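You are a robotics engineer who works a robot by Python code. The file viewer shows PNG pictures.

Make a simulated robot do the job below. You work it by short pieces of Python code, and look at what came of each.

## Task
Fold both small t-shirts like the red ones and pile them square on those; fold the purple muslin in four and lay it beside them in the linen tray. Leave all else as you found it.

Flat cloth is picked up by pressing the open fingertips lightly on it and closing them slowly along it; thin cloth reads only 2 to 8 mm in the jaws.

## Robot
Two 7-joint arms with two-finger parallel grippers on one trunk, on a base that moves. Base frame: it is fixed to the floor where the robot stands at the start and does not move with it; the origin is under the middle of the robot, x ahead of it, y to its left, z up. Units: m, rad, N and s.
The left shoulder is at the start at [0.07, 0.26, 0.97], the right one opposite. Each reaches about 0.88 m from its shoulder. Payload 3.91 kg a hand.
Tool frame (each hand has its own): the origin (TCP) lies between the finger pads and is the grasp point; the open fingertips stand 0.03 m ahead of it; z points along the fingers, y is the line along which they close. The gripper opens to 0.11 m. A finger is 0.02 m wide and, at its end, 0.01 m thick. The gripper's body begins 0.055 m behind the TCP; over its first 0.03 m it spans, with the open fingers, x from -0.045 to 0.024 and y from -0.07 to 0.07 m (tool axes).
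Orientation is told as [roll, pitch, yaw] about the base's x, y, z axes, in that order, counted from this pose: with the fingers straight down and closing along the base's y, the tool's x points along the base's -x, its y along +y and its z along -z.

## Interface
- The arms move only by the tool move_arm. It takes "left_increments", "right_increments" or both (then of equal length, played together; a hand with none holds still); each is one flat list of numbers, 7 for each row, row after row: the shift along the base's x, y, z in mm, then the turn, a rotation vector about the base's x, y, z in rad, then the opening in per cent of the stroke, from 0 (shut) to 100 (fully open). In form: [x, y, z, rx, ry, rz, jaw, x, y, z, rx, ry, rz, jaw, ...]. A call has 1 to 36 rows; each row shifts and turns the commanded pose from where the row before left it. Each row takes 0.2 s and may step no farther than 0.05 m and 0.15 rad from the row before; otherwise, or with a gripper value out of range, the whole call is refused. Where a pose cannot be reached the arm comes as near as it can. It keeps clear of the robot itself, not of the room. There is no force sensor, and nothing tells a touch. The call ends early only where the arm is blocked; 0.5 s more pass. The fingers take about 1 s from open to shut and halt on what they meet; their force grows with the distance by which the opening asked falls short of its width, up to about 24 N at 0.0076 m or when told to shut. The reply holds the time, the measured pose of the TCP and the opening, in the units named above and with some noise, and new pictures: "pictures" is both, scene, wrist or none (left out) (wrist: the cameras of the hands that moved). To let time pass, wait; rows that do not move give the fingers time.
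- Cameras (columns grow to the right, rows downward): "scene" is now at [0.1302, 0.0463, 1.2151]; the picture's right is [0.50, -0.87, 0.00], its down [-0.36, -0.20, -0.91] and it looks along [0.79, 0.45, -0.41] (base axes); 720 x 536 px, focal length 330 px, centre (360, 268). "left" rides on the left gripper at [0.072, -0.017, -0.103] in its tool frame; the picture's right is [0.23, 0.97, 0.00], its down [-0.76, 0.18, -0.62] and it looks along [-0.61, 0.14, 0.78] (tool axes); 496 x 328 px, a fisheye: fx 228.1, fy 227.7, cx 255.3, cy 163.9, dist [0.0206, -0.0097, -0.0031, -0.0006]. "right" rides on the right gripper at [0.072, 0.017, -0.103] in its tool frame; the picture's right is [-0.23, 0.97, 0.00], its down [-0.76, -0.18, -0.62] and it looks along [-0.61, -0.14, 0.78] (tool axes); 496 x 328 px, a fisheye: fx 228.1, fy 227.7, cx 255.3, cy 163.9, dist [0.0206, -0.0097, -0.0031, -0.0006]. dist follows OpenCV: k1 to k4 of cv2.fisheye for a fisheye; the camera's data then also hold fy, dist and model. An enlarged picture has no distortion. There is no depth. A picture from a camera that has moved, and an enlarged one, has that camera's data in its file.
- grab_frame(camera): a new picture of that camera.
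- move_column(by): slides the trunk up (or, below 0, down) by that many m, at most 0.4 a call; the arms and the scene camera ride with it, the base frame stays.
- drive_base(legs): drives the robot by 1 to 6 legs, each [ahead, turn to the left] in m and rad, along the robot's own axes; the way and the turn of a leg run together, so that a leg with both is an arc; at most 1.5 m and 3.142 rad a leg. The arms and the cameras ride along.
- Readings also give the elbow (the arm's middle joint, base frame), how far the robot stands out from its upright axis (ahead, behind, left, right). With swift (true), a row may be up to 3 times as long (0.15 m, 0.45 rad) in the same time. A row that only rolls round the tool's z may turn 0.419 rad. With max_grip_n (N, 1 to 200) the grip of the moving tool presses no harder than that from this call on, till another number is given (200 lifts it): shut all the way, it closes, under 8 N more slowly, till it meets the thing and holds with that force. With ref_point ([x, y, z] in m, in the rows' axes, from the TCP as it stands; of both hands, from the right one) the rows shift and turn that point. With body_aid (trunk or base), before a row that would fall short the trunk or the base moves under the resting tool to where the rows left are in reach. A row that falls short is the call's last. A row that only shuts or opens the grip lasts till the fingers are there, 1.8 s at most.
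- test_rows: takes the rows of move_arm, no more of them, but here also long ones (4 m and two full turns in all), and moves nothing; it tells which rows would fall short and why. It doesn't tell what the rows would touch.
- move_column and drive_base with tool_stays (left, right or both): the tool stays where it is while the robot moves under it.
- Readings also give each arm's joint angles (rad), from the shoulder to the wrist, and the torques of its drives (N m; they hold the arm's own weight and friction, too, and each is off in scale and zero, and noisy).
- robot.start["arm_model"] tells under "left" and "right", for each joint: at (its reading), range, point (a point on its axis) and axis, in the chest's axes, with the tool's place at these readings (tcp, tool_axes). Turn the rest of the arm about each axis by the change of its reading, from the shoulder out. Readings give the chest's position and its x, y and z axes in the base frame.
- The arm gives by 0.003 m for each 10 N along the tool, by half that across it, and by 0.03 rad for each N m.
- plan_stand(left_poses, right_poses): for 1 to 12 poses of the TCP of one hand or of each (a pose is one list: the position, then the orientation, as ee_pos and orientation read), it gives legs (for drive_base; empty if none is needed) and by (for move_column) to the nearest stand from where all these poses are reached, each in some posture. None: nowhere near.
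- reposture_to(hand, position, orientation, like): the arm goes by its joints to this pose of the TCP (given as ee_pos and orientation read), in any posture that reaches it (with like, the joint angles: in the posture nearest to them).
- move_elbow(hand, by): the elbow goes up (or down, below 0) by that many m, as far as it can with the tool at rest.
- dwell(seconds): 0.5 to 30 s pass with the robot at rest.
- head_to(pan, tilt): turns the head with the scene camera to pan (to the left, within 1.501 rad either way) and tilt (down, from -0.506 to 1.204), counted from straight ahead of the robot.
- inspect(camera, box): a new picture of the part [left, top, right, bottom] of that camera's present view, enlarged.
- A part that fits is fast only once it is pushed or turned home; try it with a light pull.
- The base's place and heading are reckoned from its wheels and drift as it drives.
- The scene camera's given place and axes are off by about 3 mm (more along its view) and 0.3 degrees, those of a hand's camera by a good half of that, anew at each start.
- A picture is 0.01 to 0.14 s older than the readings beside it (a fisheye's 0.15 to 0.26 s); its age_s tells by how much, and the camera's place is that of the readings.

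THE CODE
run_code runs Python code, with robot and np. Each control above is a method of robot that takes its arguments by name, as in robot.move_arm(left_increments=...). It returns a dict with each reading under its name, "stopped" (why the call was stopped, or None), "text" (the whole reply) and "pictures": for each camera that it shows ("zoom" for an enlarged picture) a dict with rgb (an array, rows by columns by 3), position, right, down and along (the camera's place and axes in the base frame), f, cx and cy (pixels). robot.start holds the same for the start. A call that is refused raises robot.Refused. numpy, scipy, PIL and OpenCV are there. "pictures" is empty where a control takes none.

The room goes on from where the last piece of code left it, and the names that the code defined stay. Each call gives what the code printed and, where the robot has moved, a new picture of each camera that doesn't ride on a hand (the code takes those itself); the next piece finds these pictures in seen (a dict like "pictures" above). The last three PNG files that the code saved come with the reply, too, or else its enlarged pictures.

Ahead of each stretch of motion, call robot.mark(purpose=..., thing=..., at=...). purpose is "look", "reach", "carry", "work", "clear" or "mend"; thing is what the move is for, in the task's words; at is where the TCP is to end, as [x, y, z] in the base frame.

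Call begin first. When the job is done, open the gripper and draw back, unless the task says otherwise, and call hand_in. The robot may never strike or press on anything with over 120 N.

Request:
begin()

```text
The code runs in /workdir/runs/start0.
time: 0.0
left_ee_pos: [0.4591, 0.462, 1.0346]
left_orientation: [-0.002, -0.003, 0.0]
left_grip_width: 0.11
left_joint angles: [-0.346, 2.56, 0.407, 1.518, -1.459, 0.911, 1.965]
left_joint torques: [11.78, 11.89, 6.33, -3.43, 0.05, 0.04, -0.07]
left_elbow: [0.2049, 0.4563, 1.2656]
right_ee_pos: [0.5271, 0.0111, 0.9369]
right_orientation: [0.0, 0.001, 0.001]
right_grip_width: 0.11
right_joint angles: [2.457, -0.187, -2.344, 1.415, -0.7, 0.991, -3.005]
right_joint torques: [21.93, 7.85, 0.56, -8.16, -0.06, -0.09, -0.1]
right_elbow: [0.3185, -0.1685, 1.2399]
trunk travel left (down, up): [-0.48, 0.46]
robot x, y, heading: [-0.0027, 0.0008, -0.005]
stands out: [0.574, 0.284, 0.537, 0.326]
chest position: [0.0011, -0.001, 0.9691]
chest axes: [[1.0, 0.0, -0.0002], [0.0, 1.0, -0.0002], [0.0002, 0.0002, 1.0]]
head pan, tilt: [0.522, 0.422]
at 0 s; pictures: scene
```

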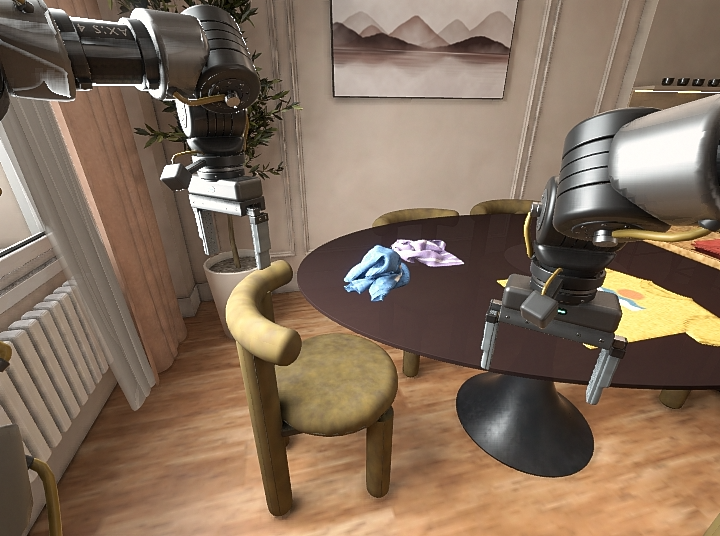

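```python
print(robot.start.keys())
print(robot.start['arm_model'])
print({k:(v if k!='rgb' else v.shape) for k,v in robot.start['pictures']['scene'].items()})
robot.mark(purpose="look", thing="table", at=[0.5271,0.0111,0.9369])
r=robot.head_to(pan=-0.2,tilt=0.55)
print(r['text'])
```

```text
dict_keys(['stopped', 'text', 'time', 'left_ee_pos', 'left_orientation', 'left_grip_width', 'left_joint angles', 'left_joint torques', 'left_elbow', 'right_ee_pos', 'right_orientation', 'right_grip_width', 'right_joint angles', 'right_joint torques', 'right_elbow', 'trunk travel left (down, up)', 'robot x, y, heading', 'stands out', 'chest position', 'chest axes', 'head pan, tilt', 'pictures', 'arm_model'])
{'left': {'at': [-0.34523, 2.56005, 0.40719, 1.51826, -1.45997, 0.91159, 1.96611], 'range': [[-1.15192, 2.96706], [-0.40143, 2.56563], [-2.56563, 2.56563], [0.03491, 2.51327], [-1.46608, 1.46608], [-2.00713, 2.00713], [-3.00197, 3.00197]], 'point': [[0.0698, 0.1876, 0.0001], [0.0698, 0.2599, 0.0001], [0.1019, 0.3223, 0.0894], [0.2059, 0.4575, 0.2945], [0.4338, 0.4051, 0.3041], [0.4576, 0.4616, 0.2566], [0.4578, 0.4616, 0.2016]], 'axis': [[0.0, -1.0, -0.0002], [0.9411, 0.0001, -0.3382], [-0.2826, -0.5492, -0.7865], [0.2022, 0.7674, -0.6085], [-0.2329, -0.5658, -0.7909], [-0.9231, 0.3847, -0.0034], [-0.0034, 0.0006, 1.0]], 'slides': [False, False, False, False, False, False, False], 'tcp': [0.4582, 0.4615, 0.0666], 'tool_axes': [[-1.0, -0.0005, -0.0034], [-0.0004, 1.0, -0.0006], [0.0034, -0.0006, -1.0]]}, 'right': {'at': [2.45795, -0.18623, -2.34328, 1.41564, -0.69918, 0.99152, -3.00598], 'range': [[-1.15192, 2.96706], [-0.40143, 2.56563], [-2.56563, 2.56563], [0.03491, 2.51327], [-1.46608, 1.46608], [-2.00713, 2.00713], [-3.00197, 3.00197]], 'point': [[0.0698, -0.188, 0.0], [0.0698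, -0.2604, 0.0], [0.1403, -0.2393, 0.0865], [0.3189, -0.1685, 0.2715], [0.4628, 0.0018, 0.2002], [0.5271, 0.0105, 0.1577], [0.5271, 0.0105, 0.1027]], 'axis': [[0.0, -1.0, -0.0002], [0.7753, 0.0001, -0.6316], [0.6206, 0.185, 0.762], [-0.6369, 0.6858, 0.3522], [0.5425, 0.074, 0.8368], [-0.1349, 0.9909, -0.0002], [-0.0001, -0.0003, -1.0]], 'slides': [False, False, False, False, False, False, False], 'tcp': [0.5271, 0.0105, -0.0323], 'tool_axes': [[-1.0, 0.0003, 0.0001], [0.0003, 1.0, -0.0003], [-0.0001, -0.0003, -1.0]]}}
{'position': array([0.1302, 0.0463, 1.2151]), 'right': array([ 4.987e-01, -8.668e-01,  1.000e-04]), 'down': array([-0.3558, -0.2048, -0.9118]), 'along': array([ 0.7904,  0.4547, -0.4106]), 'f': 329.7, 'cx': 360.0, 'cy': 268.0, 'age_s': 0.047, 'rgb': (536, 720, 3)}
time: 1.5
left_ee_pos: [0.4592, 0.462, 1.0346]
left_orientation: [-0.002, -0.003, 0.0]
left_grip_width: 0.11
left_joint angles: [-0.346, 2.56, 0.407, 1.518, -1.459, 0.911, 1.965]
left_joint torques: [11.84, 11.98, 6.55, -3.66, 0.07, 0.03, 0.0]
left_elbow: [0.2049, 0.4563, 1.2656]
right_ee_pos: [0.5271, 0.0111, 0.937]
right_orientation: [0.0, 0.001, 0.001]
right_grip_width: 0.11
right_joint angles: [2.457, -0.187, -2.344, 1.415, -0.7, 0.991, -3.005]
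right_joint torques: [21.23, 8.25, 0.98, -8.08, 0.05, -0.13, -0.07]
right_elbow: [0.3185, -0.1685, 1.2399]
trunk travel left (down, up): [-0.48, 0.46]
robot x, y, heading: [-0.0027, 0.0008, -0.005]
stands out: [0.574, 0.284, 0.537, 0.326]
chest position: [0.0011, -0.001, 0.9691]
chest axes: [[1.0, 0.0, -0.0002], [0.0, 1.0, -0.0002], [0.0002, 0.0002, 1.0]]
head pan, tilt: [-0.201, 0.55]
at 1 s; pictures: scene
```

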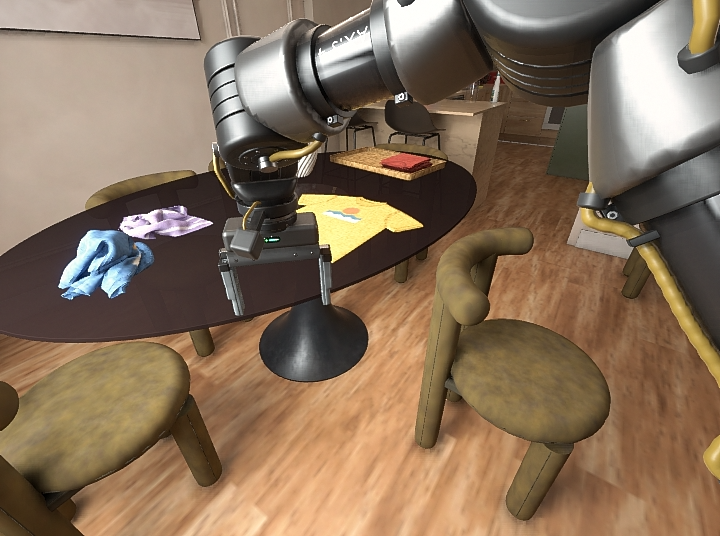

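```python
from PIL import Image
import cv2
def save(p,name):
    Image.fromarray(p['rgb']).save(name)
S0=robot.start['pictures']['scene']; S1=seen['scene']
z=robot.inspect(camera='scene',box=[290,120,470,250]); save(z['pictures']['zoom'],'a.png')
z=robot.inspect(camera='scene',box=[40,180,240,320]); save(z['pictures']['zoom'],'b.png')
p=robot.grab_frame(camera='right'); save(p['pictures']['right'],'c.png')
print({k:v for k,v in S1.items() if k!='rgb'})
print({k:v for k,v in z['pictures']['zoom'].items() if k!='rgb'},z['pictures']['zoom']['rgb'].shape)
print({k:v for k,v in p['pictures']['right'].items() if k!='rgb'})
```

```text
{'position': array([ 0.1382, -0.0177,  1.2035]), 'right': array([-1.996e-01, -9.799e-01,  2.000e-04]), 'down': array([-0.5127,  0.1043, -0.8522]), 'along': array([ 0.835 , -0.1702, -0.5232]), 'f': 329.7, 'cx': 360.0, 'cy': 268.0, 'age_s': 0.026}
{'position': array([ 0.1382, -0.0177,  1.2035]), 'right': array([-1.996e-01, -9.799e-01,  2.000e-04]), 'down': array([-0.5127,  0.1043, -0.8522]), 'along': array([ 0.835 , -0.1702, -0.5232]), 'f': 1186.8, 'cx': 1152.0, 'cy': 332.8, 'age_s': 0.026} (536, 720, 3)
{'position': array([0.455 , 0.0281, 1.0407]), 'right': array([ 2.264e-01,  9.740e-01, -8.000e-04]), 'down': array([ 0.762 , -0.1766,  0.623 ]), 'along': array([ 0.6066, -0.1417, -0.7822]), 'f': 228.1, 'cx': 255.3, 'cy': 163.9, 'fy': 227.7, 'dist': array([ 0.0206, -0.0097, -0.0031, -0.0006]), 'model': 'fisheye', 'age_s': 0.217}
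at 1 s; pictures: a.png, b.png, c.png
```

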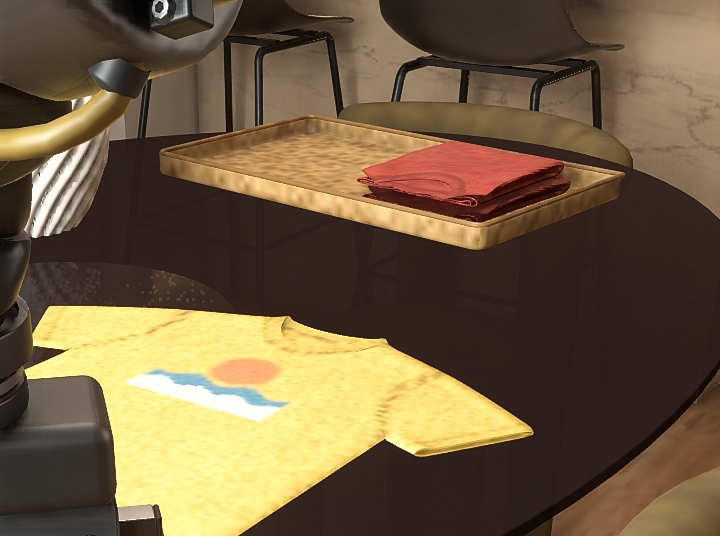

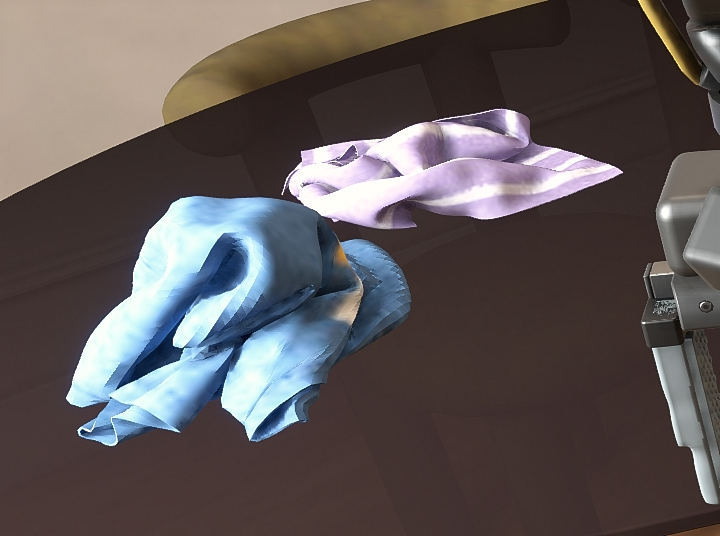

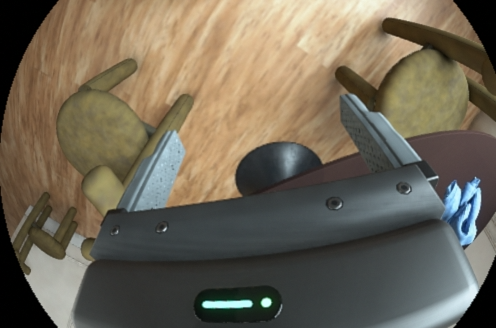

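```python
import numpy as np, cv2
from PIL import Image, ImageDraw
from scipy.spatial.transform import Rotation as Rot
np.set_printoptions(precision=4,suppress=True,linewidth=160)
def ray(c,u,v):
    x=(u-c['cx'])/c['f']; y=(v-c['cy'])/c.get('fy',c['f'])
    if c.get('model')=='fisheye':
        td=np.hypot(x,y); t=td; k=c['dist']
        for i in range(20):
            t=td/(1+k[0]*t**2+k[1]*t**4+k[2]*t**6+k[3]*t**8)
        s=np.sin(t)/max(td,1e-9)
        d=x*s*np.array(c['right'])+y*s*np.array(c['down'])+np.cos(t)*np.array(c['along'])
    else:
        d=x*np.array(c['right'])+y*np.array(c['down'])+np.array(c['along'])
    return np.array(c['position']),d/np.linalg.norm(d)
def onz(c,u,v,z):
    o,d=ray(c,u,v); return o+d*(z-o[2])/d[2]
def proj(c,P):
    P=np.asarray(P,float); q=P-np.array(c['position'])
    X=q@np.array(c['right']);Y=q@np.array(c['down']);Z=q@np.array(c['along'])
    if c.get('model')=='fisheye':
        r=np.hypot(X,Y); t=np.arctan2(r,Z); k=c['dist']
        td=t*(1+k[0]*t**2+k[1]*t**4+k[2]*t**6+k[3]*t**8)
        s=td/np.maximum(r,1e-9)
        u=c['cx']+c['f']*X*s; v=c['cy']+c['fy']*Y*s
        bad=t>1.35
    else:
        u=c['cx']+c['f']*X/Z; v=c['cy']+c['f']*Y/Z; bad=Z<=0
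    return np.stack([np.where(bad,-1e4,u),np.where(bad,-1e4,v)],-1)
def tri(obs):
    A=np.zeros((3,3));b=np.zeros(3);R=[]
    for c,u,v in obs:
        o,d=ray(c,u,v);M=np.eye(3)-np.outer(d,d);A+=M;b+=M@o;R.append((o,M))
    p=np.linalg.solve(A,b)
    return p,[round(float(np.linalg.norm(M@(p-o))),4) for o,M in R]
def plan(c,z,x0,x1,y0,y1,res=0.001,grid=0.1,name=None):
    # up = +x , left = +y
    H=int(round((x1-x0)/res));W=int(round((y1-y0)/res))
    xs=x1-(np.arange(H)+.5)*res; ys=y1-(np.arange(W)+.5)*res
    P=np.stack([*np.meshgrid(xs,ys,indexing='ij'),np.full((H,W),z)],-1)
    uv=proj(c,P).astype(np.float32)
    im=cv2.remap(c['rgb'],uv[...,0],uv[...,1],cv2.INTER_CUBIC)
    if grid:
        ov=im.copy()
        for x in np.arange(np.ceil(x0/grid)*grid,x1,grid):
            r=int((x1-x)/res);cv2.line(ov,(0,r),(W,r),(0,255,0),1)
        for y in np.arange(np.ceil(y0/grid)*grid,y1,grid):
            r=int((y1-y)/res);cv2.line(ov,(r,0),(r,H),(0,255,0),1)
        im=cv2.addWeighted(im,.7,ov,.3,0)
        for x in np.arange(np.ceil(x0/grid)*grid,x1,grid):
            r=int((x1-x)/res);cv2.putText(im,'%.2f'%x,(2,r-2),0,.4,(255,255,255),1)
        for y in np.arange(np.ceil(y0/grid)*grid,y1,grid):
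            r=int((y1-y)/res);cv2.putText(im,'%.2f'%y,(r+2,12),0,.4,(255,255,255),1)
    if name: Image.fromarray(im).save(name)
    return im
W0=p['pictures']['right']
plan(S0,0.75,0.2,2.2,-1.1,1.3,0.0025,0.2,'a.png')
plan(S1,0.75,0.2,2.2,-1.1,1.3,0.0025,0.2,'b.png')
plan(W0,0.75,0.2,2.2,-1.1,1.3,0.0025,0.2,'c.png')
```

```text
at 1 s; pictures: a.png, b.png, c.png
```

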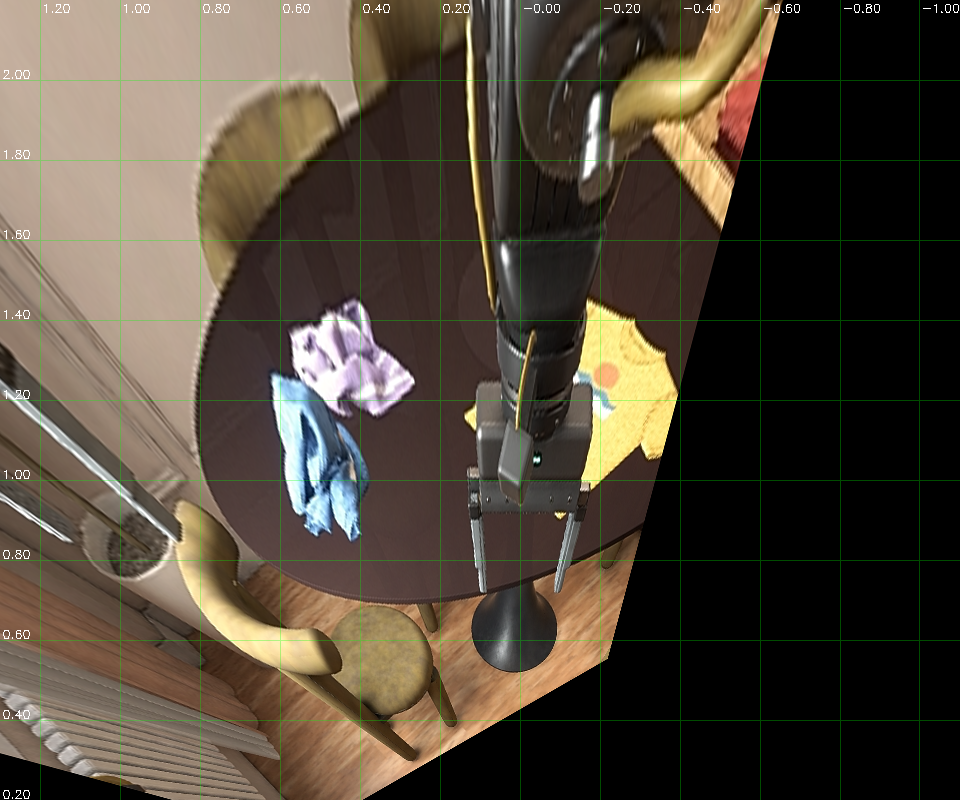

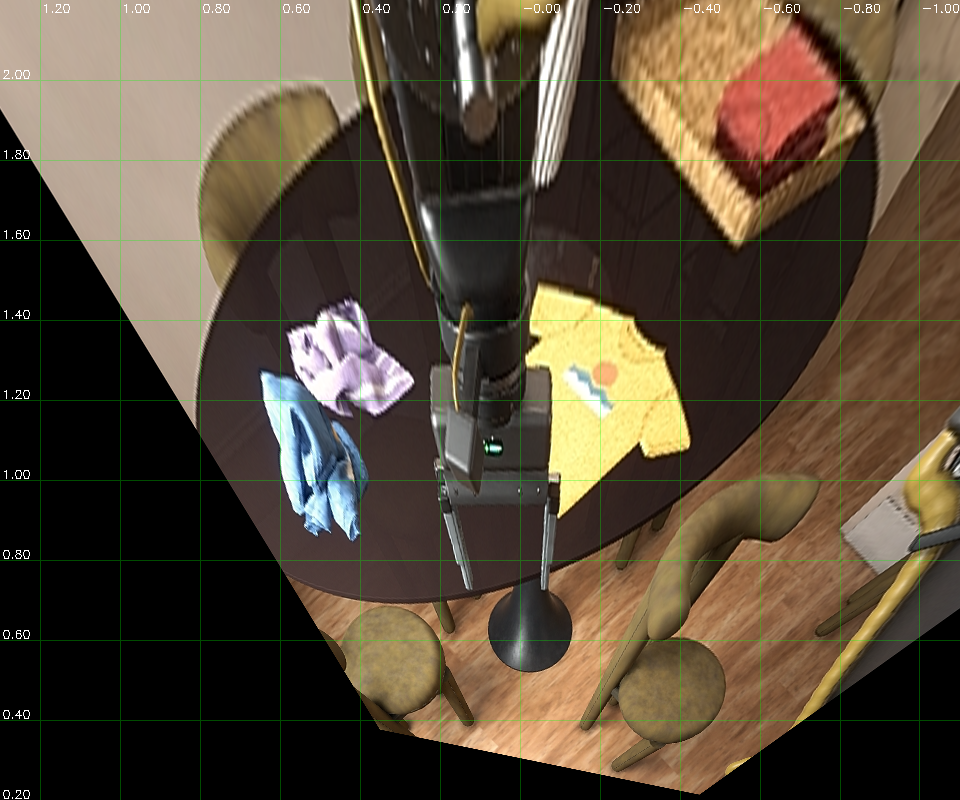

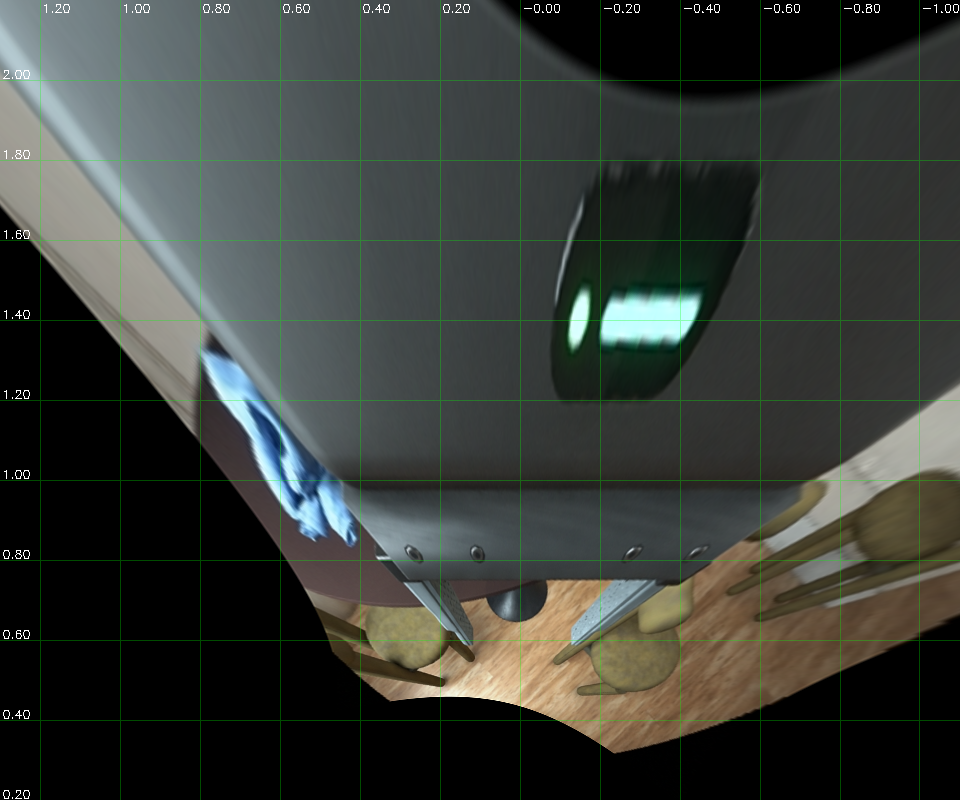

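```python
r=robot.head_to(pan=-0.75,tilt=0.85); S2=r['pictures']['scene']
plan(S1,0.0,-0.4,2.4,-1.8,1.4,0.004,0.2,'a.png')
plan(S2,0.0,-0.4,2.4,-1.8,1.4,0.004,0.2,'b.png')
plan(S0,0.0,-0.4,2.4,-1.8,1.4,0.004,0.2,'c.png')
```

```text
at 3 s; pictures: scene, a.png, b.png, c.png
```

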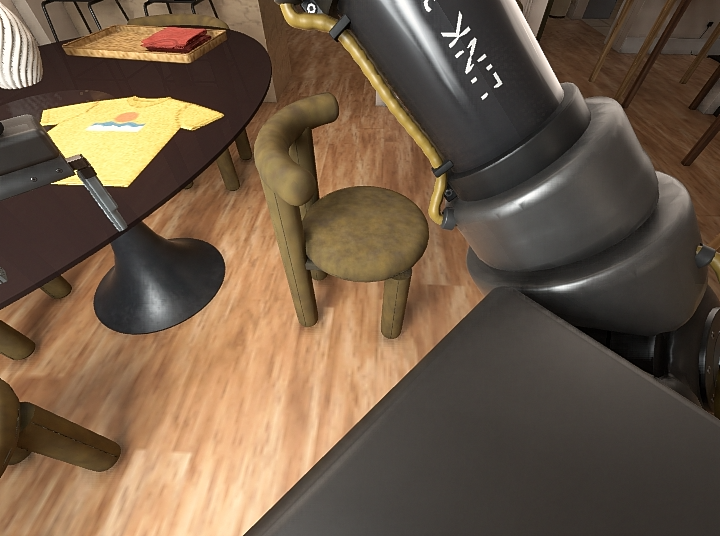

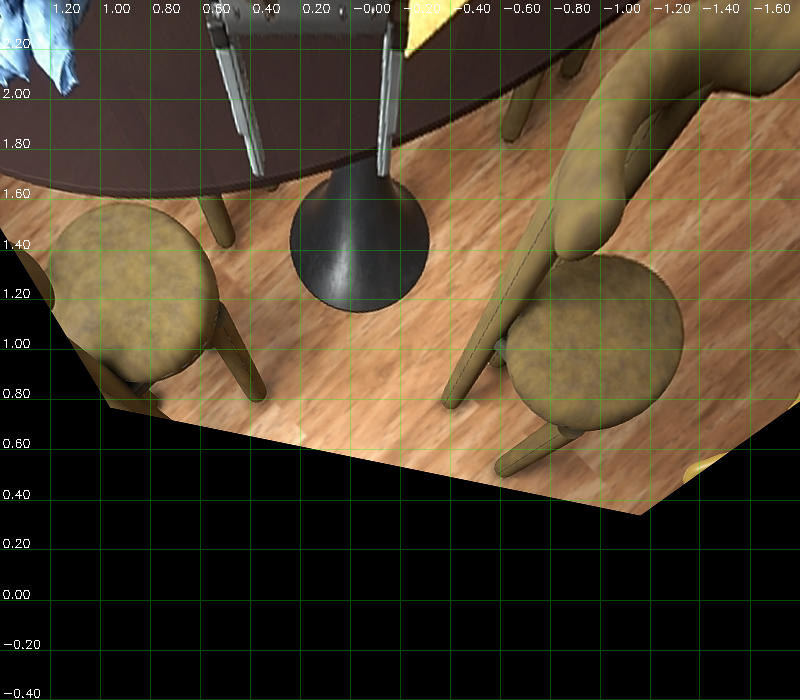

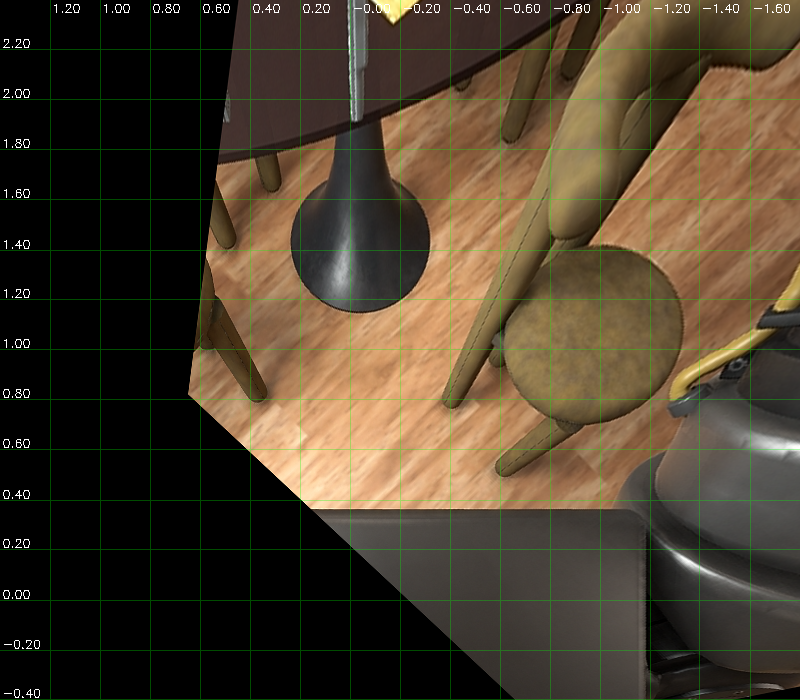

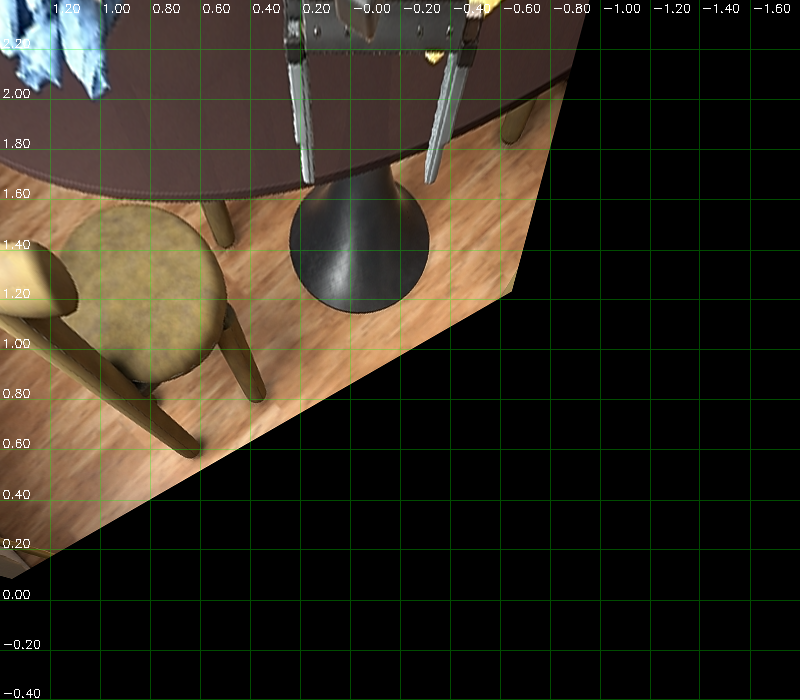

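```python
import time
z=robot.inspect(camera='scene',box=[125,5,245,95]); Z1=z['pictures']['zoom']; save(Z1,'a.png')
z=robot.inspect(camera='scene',box=[30,60,240,216]); Z2=z['pictures']['zoom']; save(Z2,'b.png')
plan(Z1,0.795,1.5,2.1,-0.9,-0.25,0.001,0.1,'c.png')
```

```text
at 3 s; pictures: a.png, b.png, c.png
```

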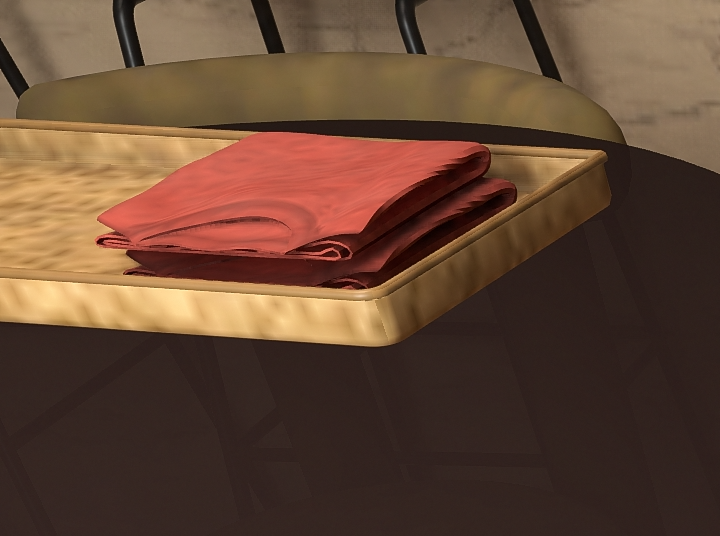

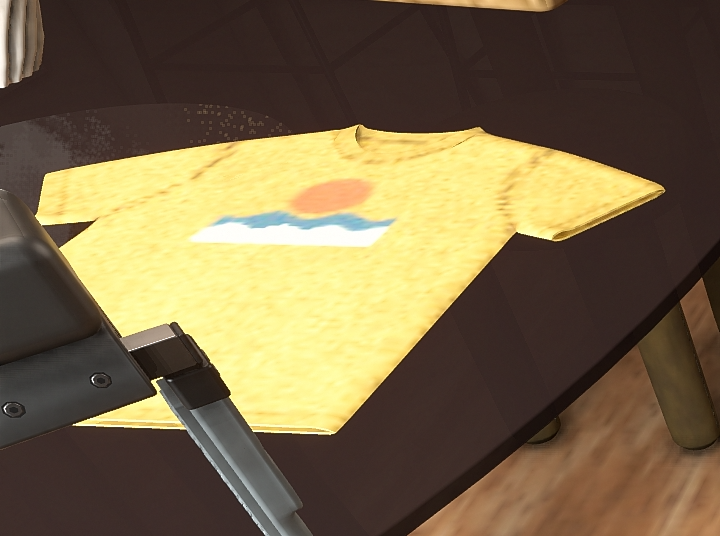

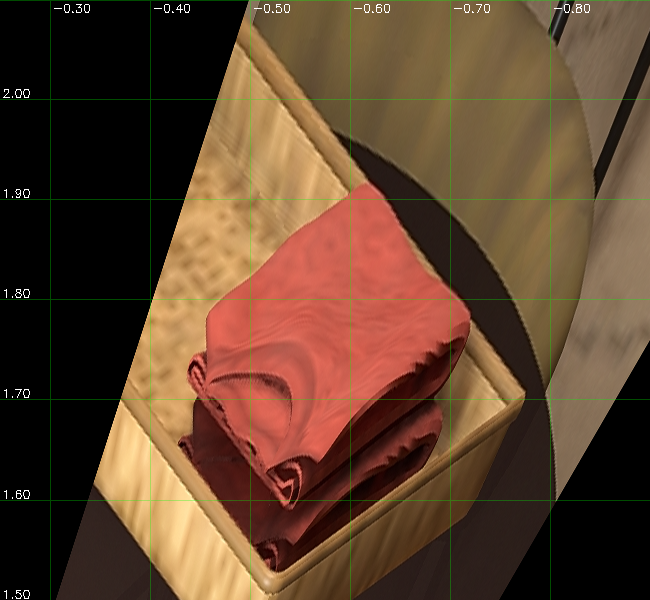

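```python
plan(Z2,0.752,0.8,1.6,-0.55,0.3,0.001,0.1,'a.png')
p=robot.grab_frame(camera='left'); WL0=p['pictures']['left']; save(WL0,'b.png')
a=plan(WL0,0.75,0.4,1.4,-0.2,1.0,0.002,0.1); b=plan(S0,0.75,0.4,1.4,-0.2,1.0,0.002,0.1)
Image.fromarray(np.hstack([a,b])).save('c.png')
```

```text
at 3 s; pictures: a.png, b.png, c.png
```

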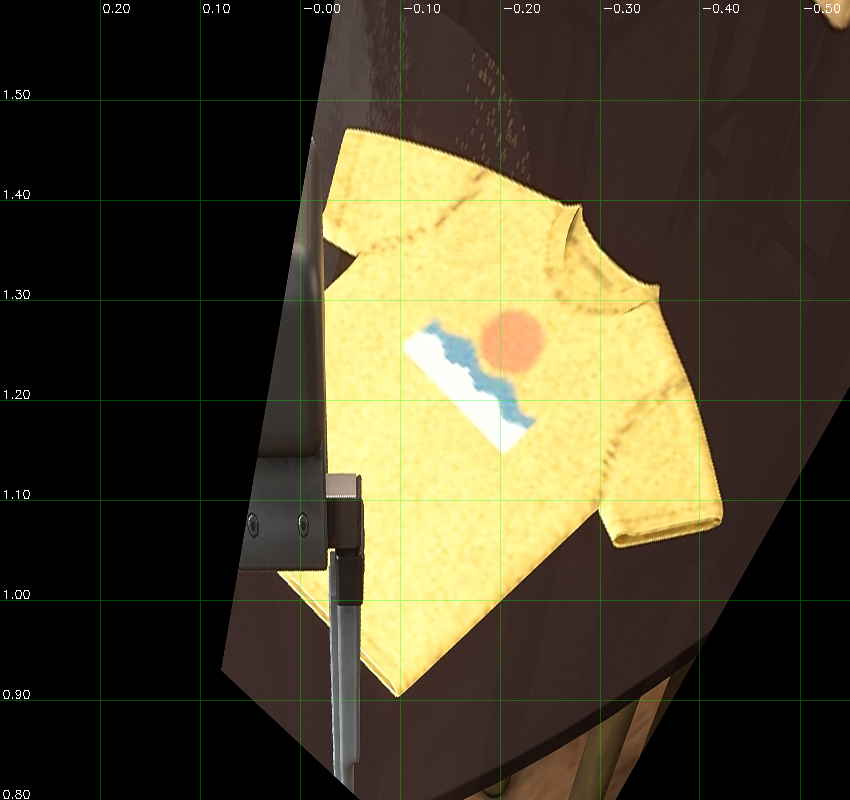

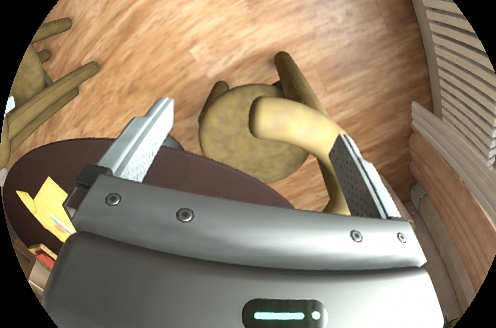

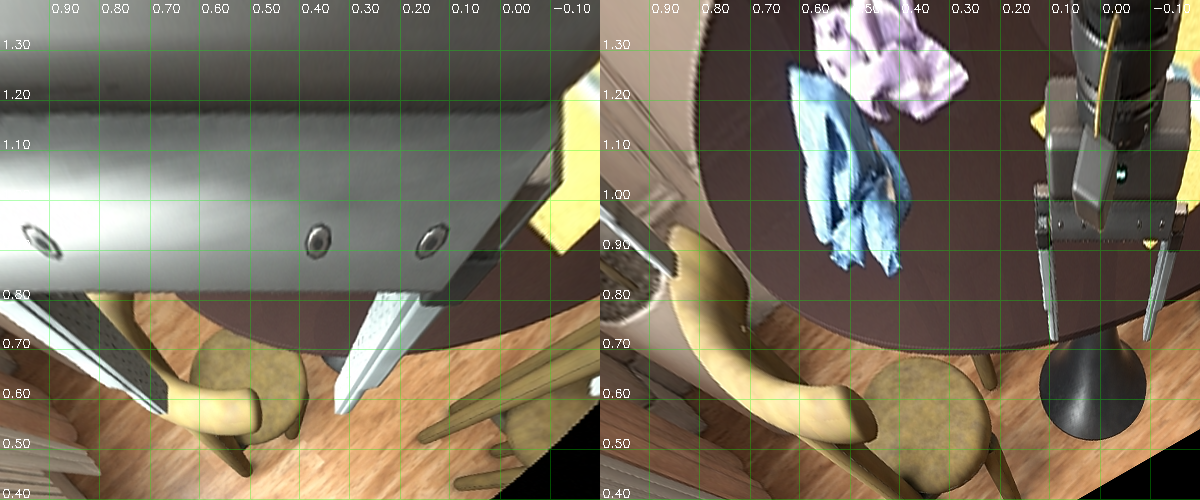

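```python
from scipy.optimize import least_squares
AM=robot.start['arm_model']
def rotm(a,t):
    a=np.asarray(a,float);a=a/np.linalg.norm(a);K=np.array([[0,-a[2],a[1]],[a[2],0,-a[0]],[-a[1],a[0],0]])
    return np.eye(3)+np.sin(t)*K+(1-np.cos(t))*K@K
MOD={h:{k:np.array(v,float) for k,v in AM[h].items()} for h in ('left','right')}
def fk(h,q,full=False):
    m=MOD[h];R=np.eye(3);t=np.zeros(3);pts=[];ax=[]
    for i in range(7):
        pts.append(R@m['point'][i]+t);ax.append(R@m['axis'][i])
        Ri=rotm(m['axis'][i],q[i]-m['at'][i]);ti=m['point'][i]-Ri@m['point'][i]
        t=R@ti+t;R=R@Ri
    p=R@m['tcp']+t;T=R@m['tool_axes'].T
    return (p,T,np.array(pts),np.array(ax)) if full else (p,T)
R0=np.diag([-1.,1,-1])
def ori2R(o): return Rot.from_euler('xyz',o).as_matrix()@R0
def R2ori(R): return Rot.from_matrix(R@R0.T).as_euler('xyz')
def ik(h,p,T,q0,center=0.02,it=80):
    m=MOD[h];lo,hi=m['range'].T;mid=(lo+hi)/2;hw=(hi-lo)/2;q=np.array(q0,float)
    for k in range(it):
        pp,TT,pts,ax=fk(h,q,True)
        e=np.r_[p-pp,0.3*Rot.from_matrix(T@TT.T).as_rotvec()]
        J=np.vstack([np.cross(ax,pp-pts).T,0.3*ax.T])
        Jp=J.T@np.linalg.inv(J@J.T+1e-4*np.eye(6))
        g=-((q-mid)/hw)**5/hw
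        dq=Jp@e+(np.eye(7)-Jp@J)@g*(center*10 if k<it-8 else 0)
        dq*=min(1,0.3/np.abs(dq).max())
        q=np.clip(q+dq,lo,hi)
    pp,TT=fk(h,q)
    return q,np.linalg.norm(p-pp),np.linalg.norm(Rot.from_matrix(T@TT.T).as_rotvec()),np.min(np.minimum(q-lo,hi-q))
rng=np.random.default_rng(0)
for h,sy in (('left',1),('right',-1)):
    lo,hi=MOD[h]['range'].T
    print(h,fk(h,(lo+hi)/2*0,True)[2])
    for yaw in (0,sy*-1.57,sy*1.57,3.14):
        sols=[]
        for t in range(14):
            q,ep,er,mg=ik(h,np.array([0.52,sy*0.2,-0.38]),ori2R([0,0,yaw]),rng.uniform(lo,hi))
            if ep<2e-3 and er<0.01 and not any(np.abs(q-s).max()<0.3 for s in sols):
                sols.append(q);print(' yaw',yaw,q.round(2),'mg %.2f'%mg,'elbow',fk(h,q,True)[2][3].round(2))
# table height
print(onz(Z2,333,433,0.752))
print(proj(WL0,[0.89,-0.12,0.75]))
u,v=proj(WL0,[0.89,-0.12,0.75]); print(tri([(Z2,333,433),(WL0,u,v)]))
```

```text
left [[ 0.0698  0.1876  0.0001]
 [ 0.0698  0.2599  0.0001]
 [ 0.0698  0.2599 -0.1135]
 [ 0.101   0.26   -0.3784]
 [ 0.07    0.26   -0.6104]
 [ 0.0701  0.2601 -0.6879]
 [ 0.0701  0.2601 -0.7429]]
 yaw -1.57 [ 1.6   0.41 -2.06  1.67 -1.09 -0.02  1.24] mg 0.37 elbow [ 0.43  0.39 -0.  ]
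 yaw 1.57 [ 1.6   0.41 -2.07  1.67 -1.08 -0.02 -1.9 ] mg 0.38 elbow [ 0.43  0.39 -0.  ]
 yaw 3.14 [ 1.61  0.41 -2.08  1.67 -1.08 -0.01 -0.32] mg 0.39 elbow [ 0.43  0.38 -0.  ]
right [[ 0.0698 -0.188   0.    ]
 [ 0.0698 -0.2604 -0.    ]
 [ 0.0698 -0.2603 -0.1136]
 [ 0.1008 -0.2602 -0.3785]
 [ 0.0699 -0.2602 -0.6105]
 [ 0.0699 -0.2601 -0.6881]
 [ 0.0699 -0.2601 -0.7431]]
 yaw 0 [ 1.55  0.43 -1.96  1.65 -1.17 -0.05  2.79] mg 0.22 elbow [ 0.43 -0.39 -0.02]
 yaw 1.57 [ 1.59  0.41 -2.05  1.66 -1.1  -0.02  1.24] mg 0.36 elbow [ 0.43 -0.39 -0.01]
 yaw -1.57 [ 1.6   0.41 -2.06  1.67 -1.09 -0.02 -1.9 ] mg 0.37 elbow [ 0.43 -0.39 -0.01]
 yaw 3.14 [ 1.59  0.41 -2.05  1.66 -1.1  -0.02 -0.33] mg 0.36 elbow [ 0.43 -0.39 -0.01]
[ 0.9035 -0.0975  0.752 ]
[ 48.9181 175.8761]
(array([ 0.8686, -0.0953,  0.7687]), [0.0018, 0.0018])
at 3 s; pictures: none, as the robot has not moved
```

```python
QN={'left':np.array([1.6,0.41,-2.06,1.67,-1.09,-0.02,1.24]),'right':np.array([1.59,0.41,-2.05,1.66,-1.1,-0.02,1.24])}
for dz in (-0.30,-0.40):
    print('dz',dz)
    for x in (0.8,0.75,0.7,0.65,0.55,0.45,0.35,0.28):
        s=''
        for y in np.arange(0.6,-0.35,-0.1):
            q,ep,er,mg=ik('left',np.array([x,y,dz]),ori2R([0,0,-2.2]),QN['left'],it=50)
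            s+=(' %4.2f'%mg if ep<2e-3 and er<0.01 else '   - ')
        print(x,s)
for h,sy in (('left',1),('right',-1)):
    q,ep,er,mg=ik(h,np.array([0.42,sy*0.36,-0.2]),ori2R([0,0,-sy*1.57]),QN[h]);print(h,q,ep,mg,fk(h,q,True)[2][3])
# table outline
def edgepts():
    out=[]
    for c,pts in ((S0,[(298,275),(305,256),(330,240),(372,227),(310,303),(345,327),(400,348),(460,364),(560,380),(660,387),(470,215)]),(S1,[(476,192),(470,175),(450,162),(468,213),(440,240),(400,264),(340,290),(200,326),(100,338),(20,334),(30,238),(90,208)])):
        out+=[onz(c,u,v,0.76)[:2] for u,v in pts]
    return np.array(out)
E=edgepts();print(cv2.fitEllipse((E*1000).astype(np.float32)))
```

```text
dz -0.3
0.8    -    -    -    -    -    -    -    -    -    - 
0.75    -    -    -    -    -    -    -    -    -    - 
0.7    -    -    -  0.14 0.12   -    -    -    -    - 
0.65    -  0.19 0.29 0.31 0.32 0.32 0.06   -    -    - 
0.55  0.24 0.26 0.29 0.33 0.36 0.37 0.30 0.00   -    - 
0.45  0.17 0.20 0.26 0.31 0.36 0.39 0.35 0.10   -    - 
0.35  0.03 0.08 0.17 0.06 0.07 0.20 0.29 0.06   -    - 
0.28  0.08 0.00   -    -    -  0.00 0.18   -    -    - 
dz -0.4
0.8    -    -    -    -    -    -    -    -    -    - 
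0.75    -    -    -    -    -    -    -    -    -    - 
0.7    -    -    -    -    -    -    -    -    -    - 
0.65    -  0.04 0.37 0.36 0.35 0.29   -    -    -    - 
0.55  0.37 0.37 0.37 0.37 0.38 0.37 0.28   -    -    - 
0.45  0.37 0.36 0.35 0.36 0.37 0.38 0.34 0.08   -    - 
0.35  0.37 0.35 0.32 0.25 0.26 0.36 0.28 0.06   -    - 
0.28  0.43 0.37 0.16 0.04 0.06 0.19 0.18   -    -    - 
left [ 2.1884  0.9153 -2.2102  2.2133 -1.2523  0.2138  1.2146] 2.1677797545656835e-16 0.21380320725804203 [0.2848 0.5447 0.1302]
right [ 2.1888  0.9138 -2.2098  2.2134 -1.2519  0.2143  1.2161] 2.0770370905276122e-16 0.21422464059216328 [ 0.285  -0.5449  0.1302]
((1431.4501953125, -34.47856140136719), (1229.9627685546875, 1862.688232421875), 37.56089401245117)
at 3 s; pictures: none, as the robot has not moved
```

```python
robot.mark(purpose="reach", thing="yellow t-shirt", at=[0.42,-0.30,1.0])
r=robot.move_column(by=0.19)
ch=np.array(r['chest position']);print(ch)
for h,sy,yaw in (('right',-1,2.1),('left',1,-1.05)):
    P=np.array([0.42,sy*0.30,1.0])
    q,ep,er,mg=ik(h,P-ch,ori2R([0,0,yaw]),QN[h]);print(h,q,ep,mg)
    robot.mark(purpose="reach", thing="yellow t-shirt", at=P.tolist())
    r=robot.reposture_to(hand=h,position=P.tolist(),orientation=[0,0,yaw],like=q.tolist())
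print(r['text'])
r=robot.head_to(pan=0.0,tilt=0.7); S3=r['pictures']['scene']
WL1=robot.grab_frame(camera='left')['pictures']['left'];WR1=robot.grab_frame(camera='right')['pictures']['right']
Image.fromarray(np.hstack([WL1['rgb'],WR1['rgb']])).save('a.png')
```

```text
[0.0005 0.0012 1.1605]
right [ 2.2584  0.7605 -2.1557  2.2587 -1.2046  0.3215  0.8839] 3.1031676915590914e-16 0.254534210512086
left [ 2.2557  0.7564 -2.1526  2.26   -1.2031  0.3209  1.9401] 2.830524433501838e-16 0.2533001629195746
time: 15.8
left_ee_pos: [0.4204, 0.2999, 1.0008]
left_orientation: [-0.001, 0.0, -1.054]
left_grip_width: 0.11
left_joint angles: [2.224, 0.773, -2.096, 2.253, -1.25, 0.325, 1.929]
left_joint torques: [13.58, -4.8, 8.94, -1.85, 0.03, 0.13, -0.16]
left_elbow: [0.309, 0.5042, 1.3244]
right_ee_pos: [0.4206, -0.2991, 1.0001]
right_orientation: [0.002, -0.002, 2.099]
right_grip_width: 0.11
right_joint angles: [2.225, 0.773, -2.098, 2.257, -1.248, 0.325, 0.883]
right_joint torques: [17.8, -4.86, 4.02, -3.46, 0.13, -0.09, -0.04]
right_elbow: [0.3094, -0.507, 1.3251]
trunk travel left (down, up): [-0.67, 0.27]
robot x, y, heading: [-0.0027, 0.0008, -0.005]
stands out: [0.487, 0.284, 0.583, 0.584]
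chest position: [-0.0009, -0.0002, 1.16]
chest axes: [[1.0, 0.0, -0.0002], [0.0, 1.0, 0.0001], [0.0002, -0.0001, 1.0]]
head pan, tilt: [-0.752, 0.852]
at 17 s; pictures: scene, a.png
```

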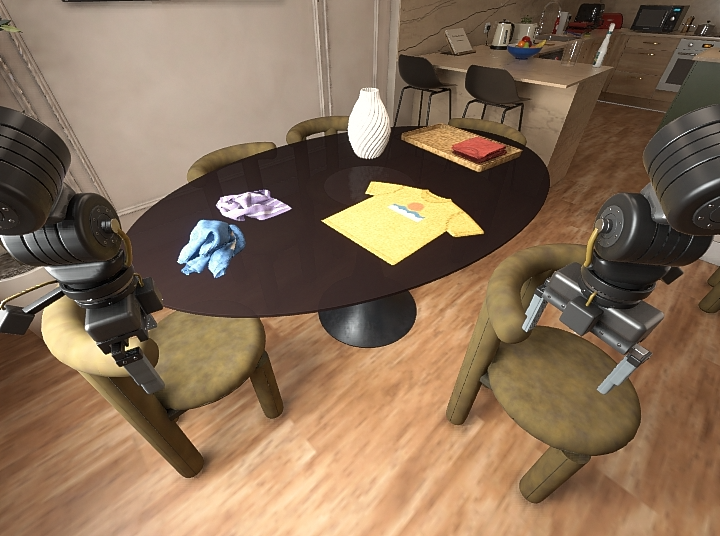

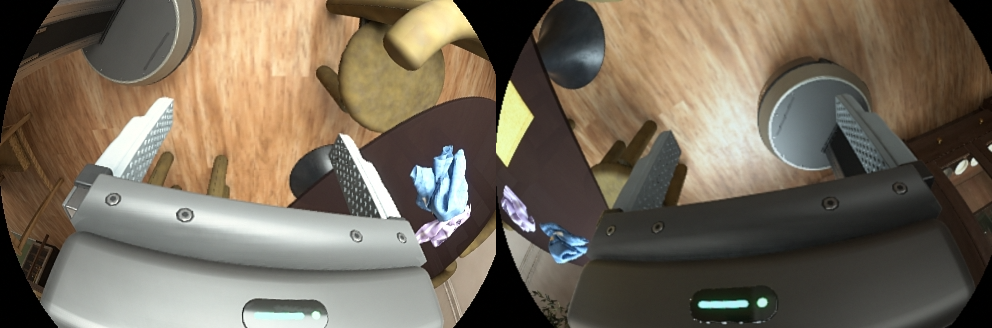

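```python
Z3=robot.inspect(camera='scene',box=[310,160,495,298])['pictures']['zoom']; save(Z3,'a.png')
z1=robot.inspect(camera='left',box=[0,0,220,145])['pictures']['zoom']; save(z1,'b.png')
z2=robot.inspect(camera='right',box=[230,40,496,216])['pictures']['zoom']; save(z2,'c.png')
```

```text
at 17 s; pictures: a.png, b.png, c.png
```

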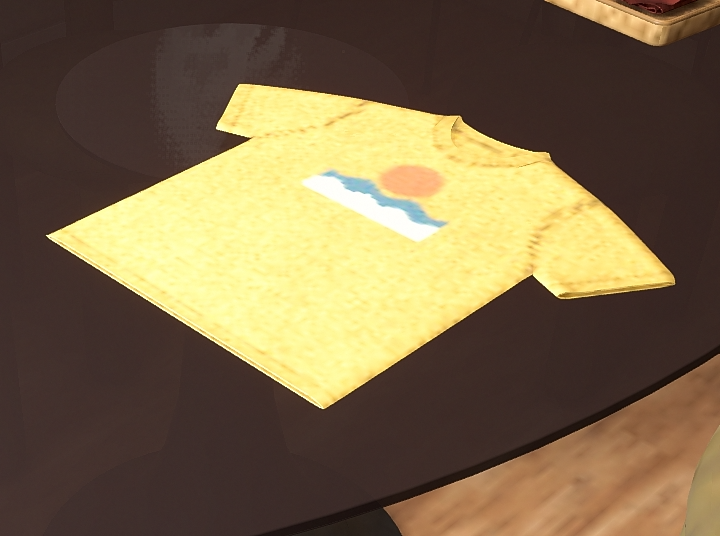

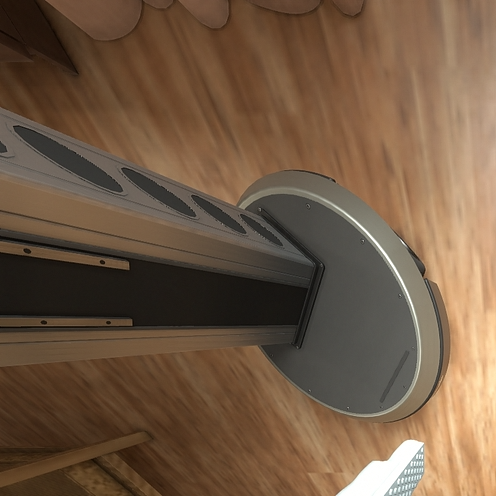

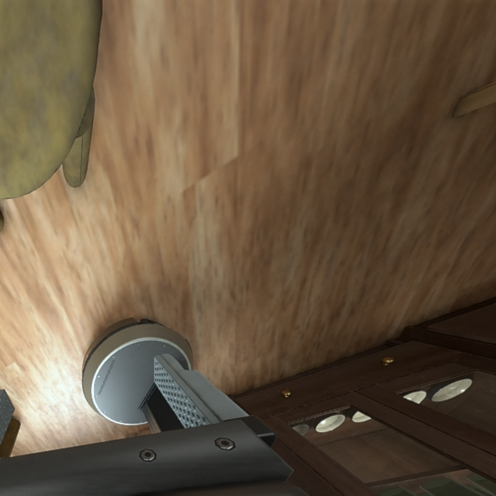

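```python
for n,a,b in (('H1',(333,433),(325,408)),('cuffNtop',(664,190),(675,284)),('cuffNlow',(556,240),(560,299)),('armpitN',(517,231),(533,274)),('cuffFtop',(46,174),(239,85)),('neckN',(480,128),(549,153)),('neckF',(359,125),(459,116))):
    print(n,*tri([(Z2,*a),(Z3,*b)]))
print('legs',[onz(S3,u,v,0)[:2] for u,v in ((274,411),(192,468),(455,418),(531,496))])
print('seatL',onz(S3,266,335,0.45),onz(S3,235,388,0.45),'seatR',onz(S3,492,385,0.45))
print('backR',tri([(S3,510,335),(S2,293,197)]),'backL',tri([(S3,150,352),(S0,291,349)]))
for u,v in ((325,265),(302,347)): print('column foot',onz(z1,u,v,0.3),onz(z1,u,v,0.25))
print(onz(z1,450,340,0.2),onz(z1,420,330,0.27))
plan(S3,0.755,0.4,2.3,-1.0,1.0,0.002,0.1,'a.png')
```

```text
H1 [ 0.8753 -0.0966  0.7673] [0.0007, 0.0007]
cuffNtop [ 1.0362 -0.405   0.7704] [0.0001, 0.0001]
cuffNlow [ 1.0142 -0.3037  0.7703] [0.0004, 0.0004]
armpitN [ 1.057  -0.2904  0.7667] [0.0004, 0.0004]
cuffFtop [ 1.4204 -0.0469  0.7673] [0.0001, 0.0001]
neckN [ 1.2757 -0.3503  0.7641] [0.0, 0.0]
neckF [ 1.3525 -0.2731  0.7653] [0.0, 0.0]
legs [array([0.8205, 0.3692]), array([0.5998, 0.6349]), array([ 0.7906, -0.4004]), array([ 0.5103, -0.61  ])]
seatL [0.8716 0.332  0.45  ] [0.6691 0.3825 0.45  ] seatR [ 0.6795 -0.4064  0.45  ]
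backR (array([ 0.6492, -0.362 ,  0.7311]), [0.0063, 0.0063]) backL (array([0.6272, 0.5278, 0.6896]), [0.0036, 0.0036])
column foot [-0.0315  0.132   0.3   ] [-0.0566  0.1181  0.25  ]
column foot [-0.0286 -0.0784  0.3   ] [-0.0535 -0.1055  0.25  ]
[0.247  0.1914 0.2   ] [0.184  0.1672 0.27  ]
at 17 s; pictures: a.png
```

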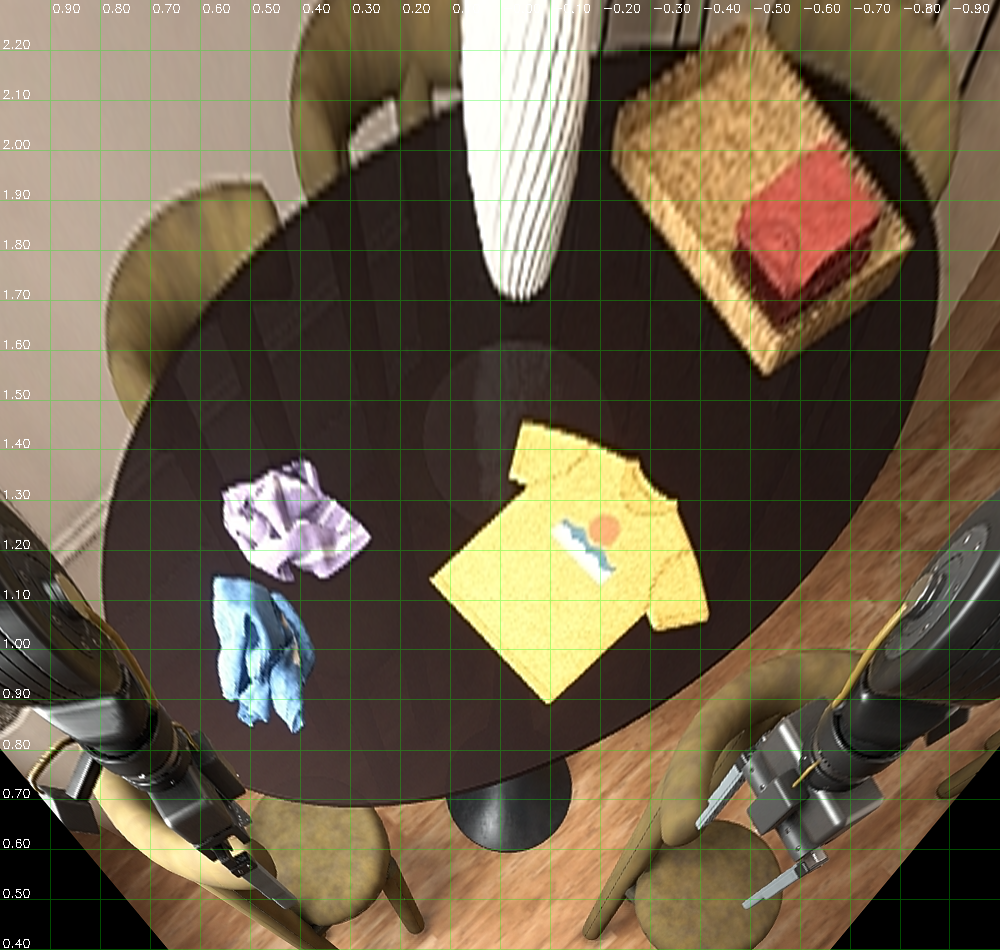

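```python
robot.mark(purpose="reach", thing="yellow t-shirt", at=[0.93,-0.37,1.0])
r=robot.drive_base(legs=[[0.55,-0.10]]);print(r['text'])
r=robot.head_to(pan=0.0,tilt=0.92); S4=r['pictures']['scene']
ZT=0.763
plan(S4,ZT+0.003,0.6,1.6,-0.6,0.7,0.00125,0.1,'a.png')
```

```text
time: 20.9
left_ee_pos: [0.9921, 0.2186, 0.9998]
left_orientation: [-0.004, 0.0, -1.168]
left_grip_width: 0.11
left_joint angles: [2.222, 0.775, -2.096, 2.255, -1.25, 0.323, 1.93]
left_joint torques: [13.73, -5.29, 8.59, -2.04, 0.05, 0.11, -0.12]
left_elbow: [0.9052, 0.4333, 1.3223]
right_ee_pos: [0.9217, -0.3783, 0.9984]
right_orientation: [0.002, -0.003, 1.984]
right_grip_width: 0.11
right_joint angles: [2.225, 0.773, -2.098, 2.257, -1.248, 0.325, 0.883]
right_joint torques: [18.88, -4.71, 4.07, -3.9, -0.02, 0.08, -0.07]
right_elbow: [0.7867, -0.569, 1.3223]
trunk travel left (down, up): [-0.67, 0.27]
robot x, y, heading: [0.537, -0.0292, -0.116]
stands out: [0.488, 0.284, 0.584, 0.583]
chest position: [0.5403, -0.031, 1.1602]
chest axes: [[0.9933, -0.1159, -0.0012], [0.1159, 0.9933, 0.0], [0.0012, -0.0001, 1.0]]
head pan, tilt: [0.0, 0.7]
at 22 s; pictures: scene, a.png
```

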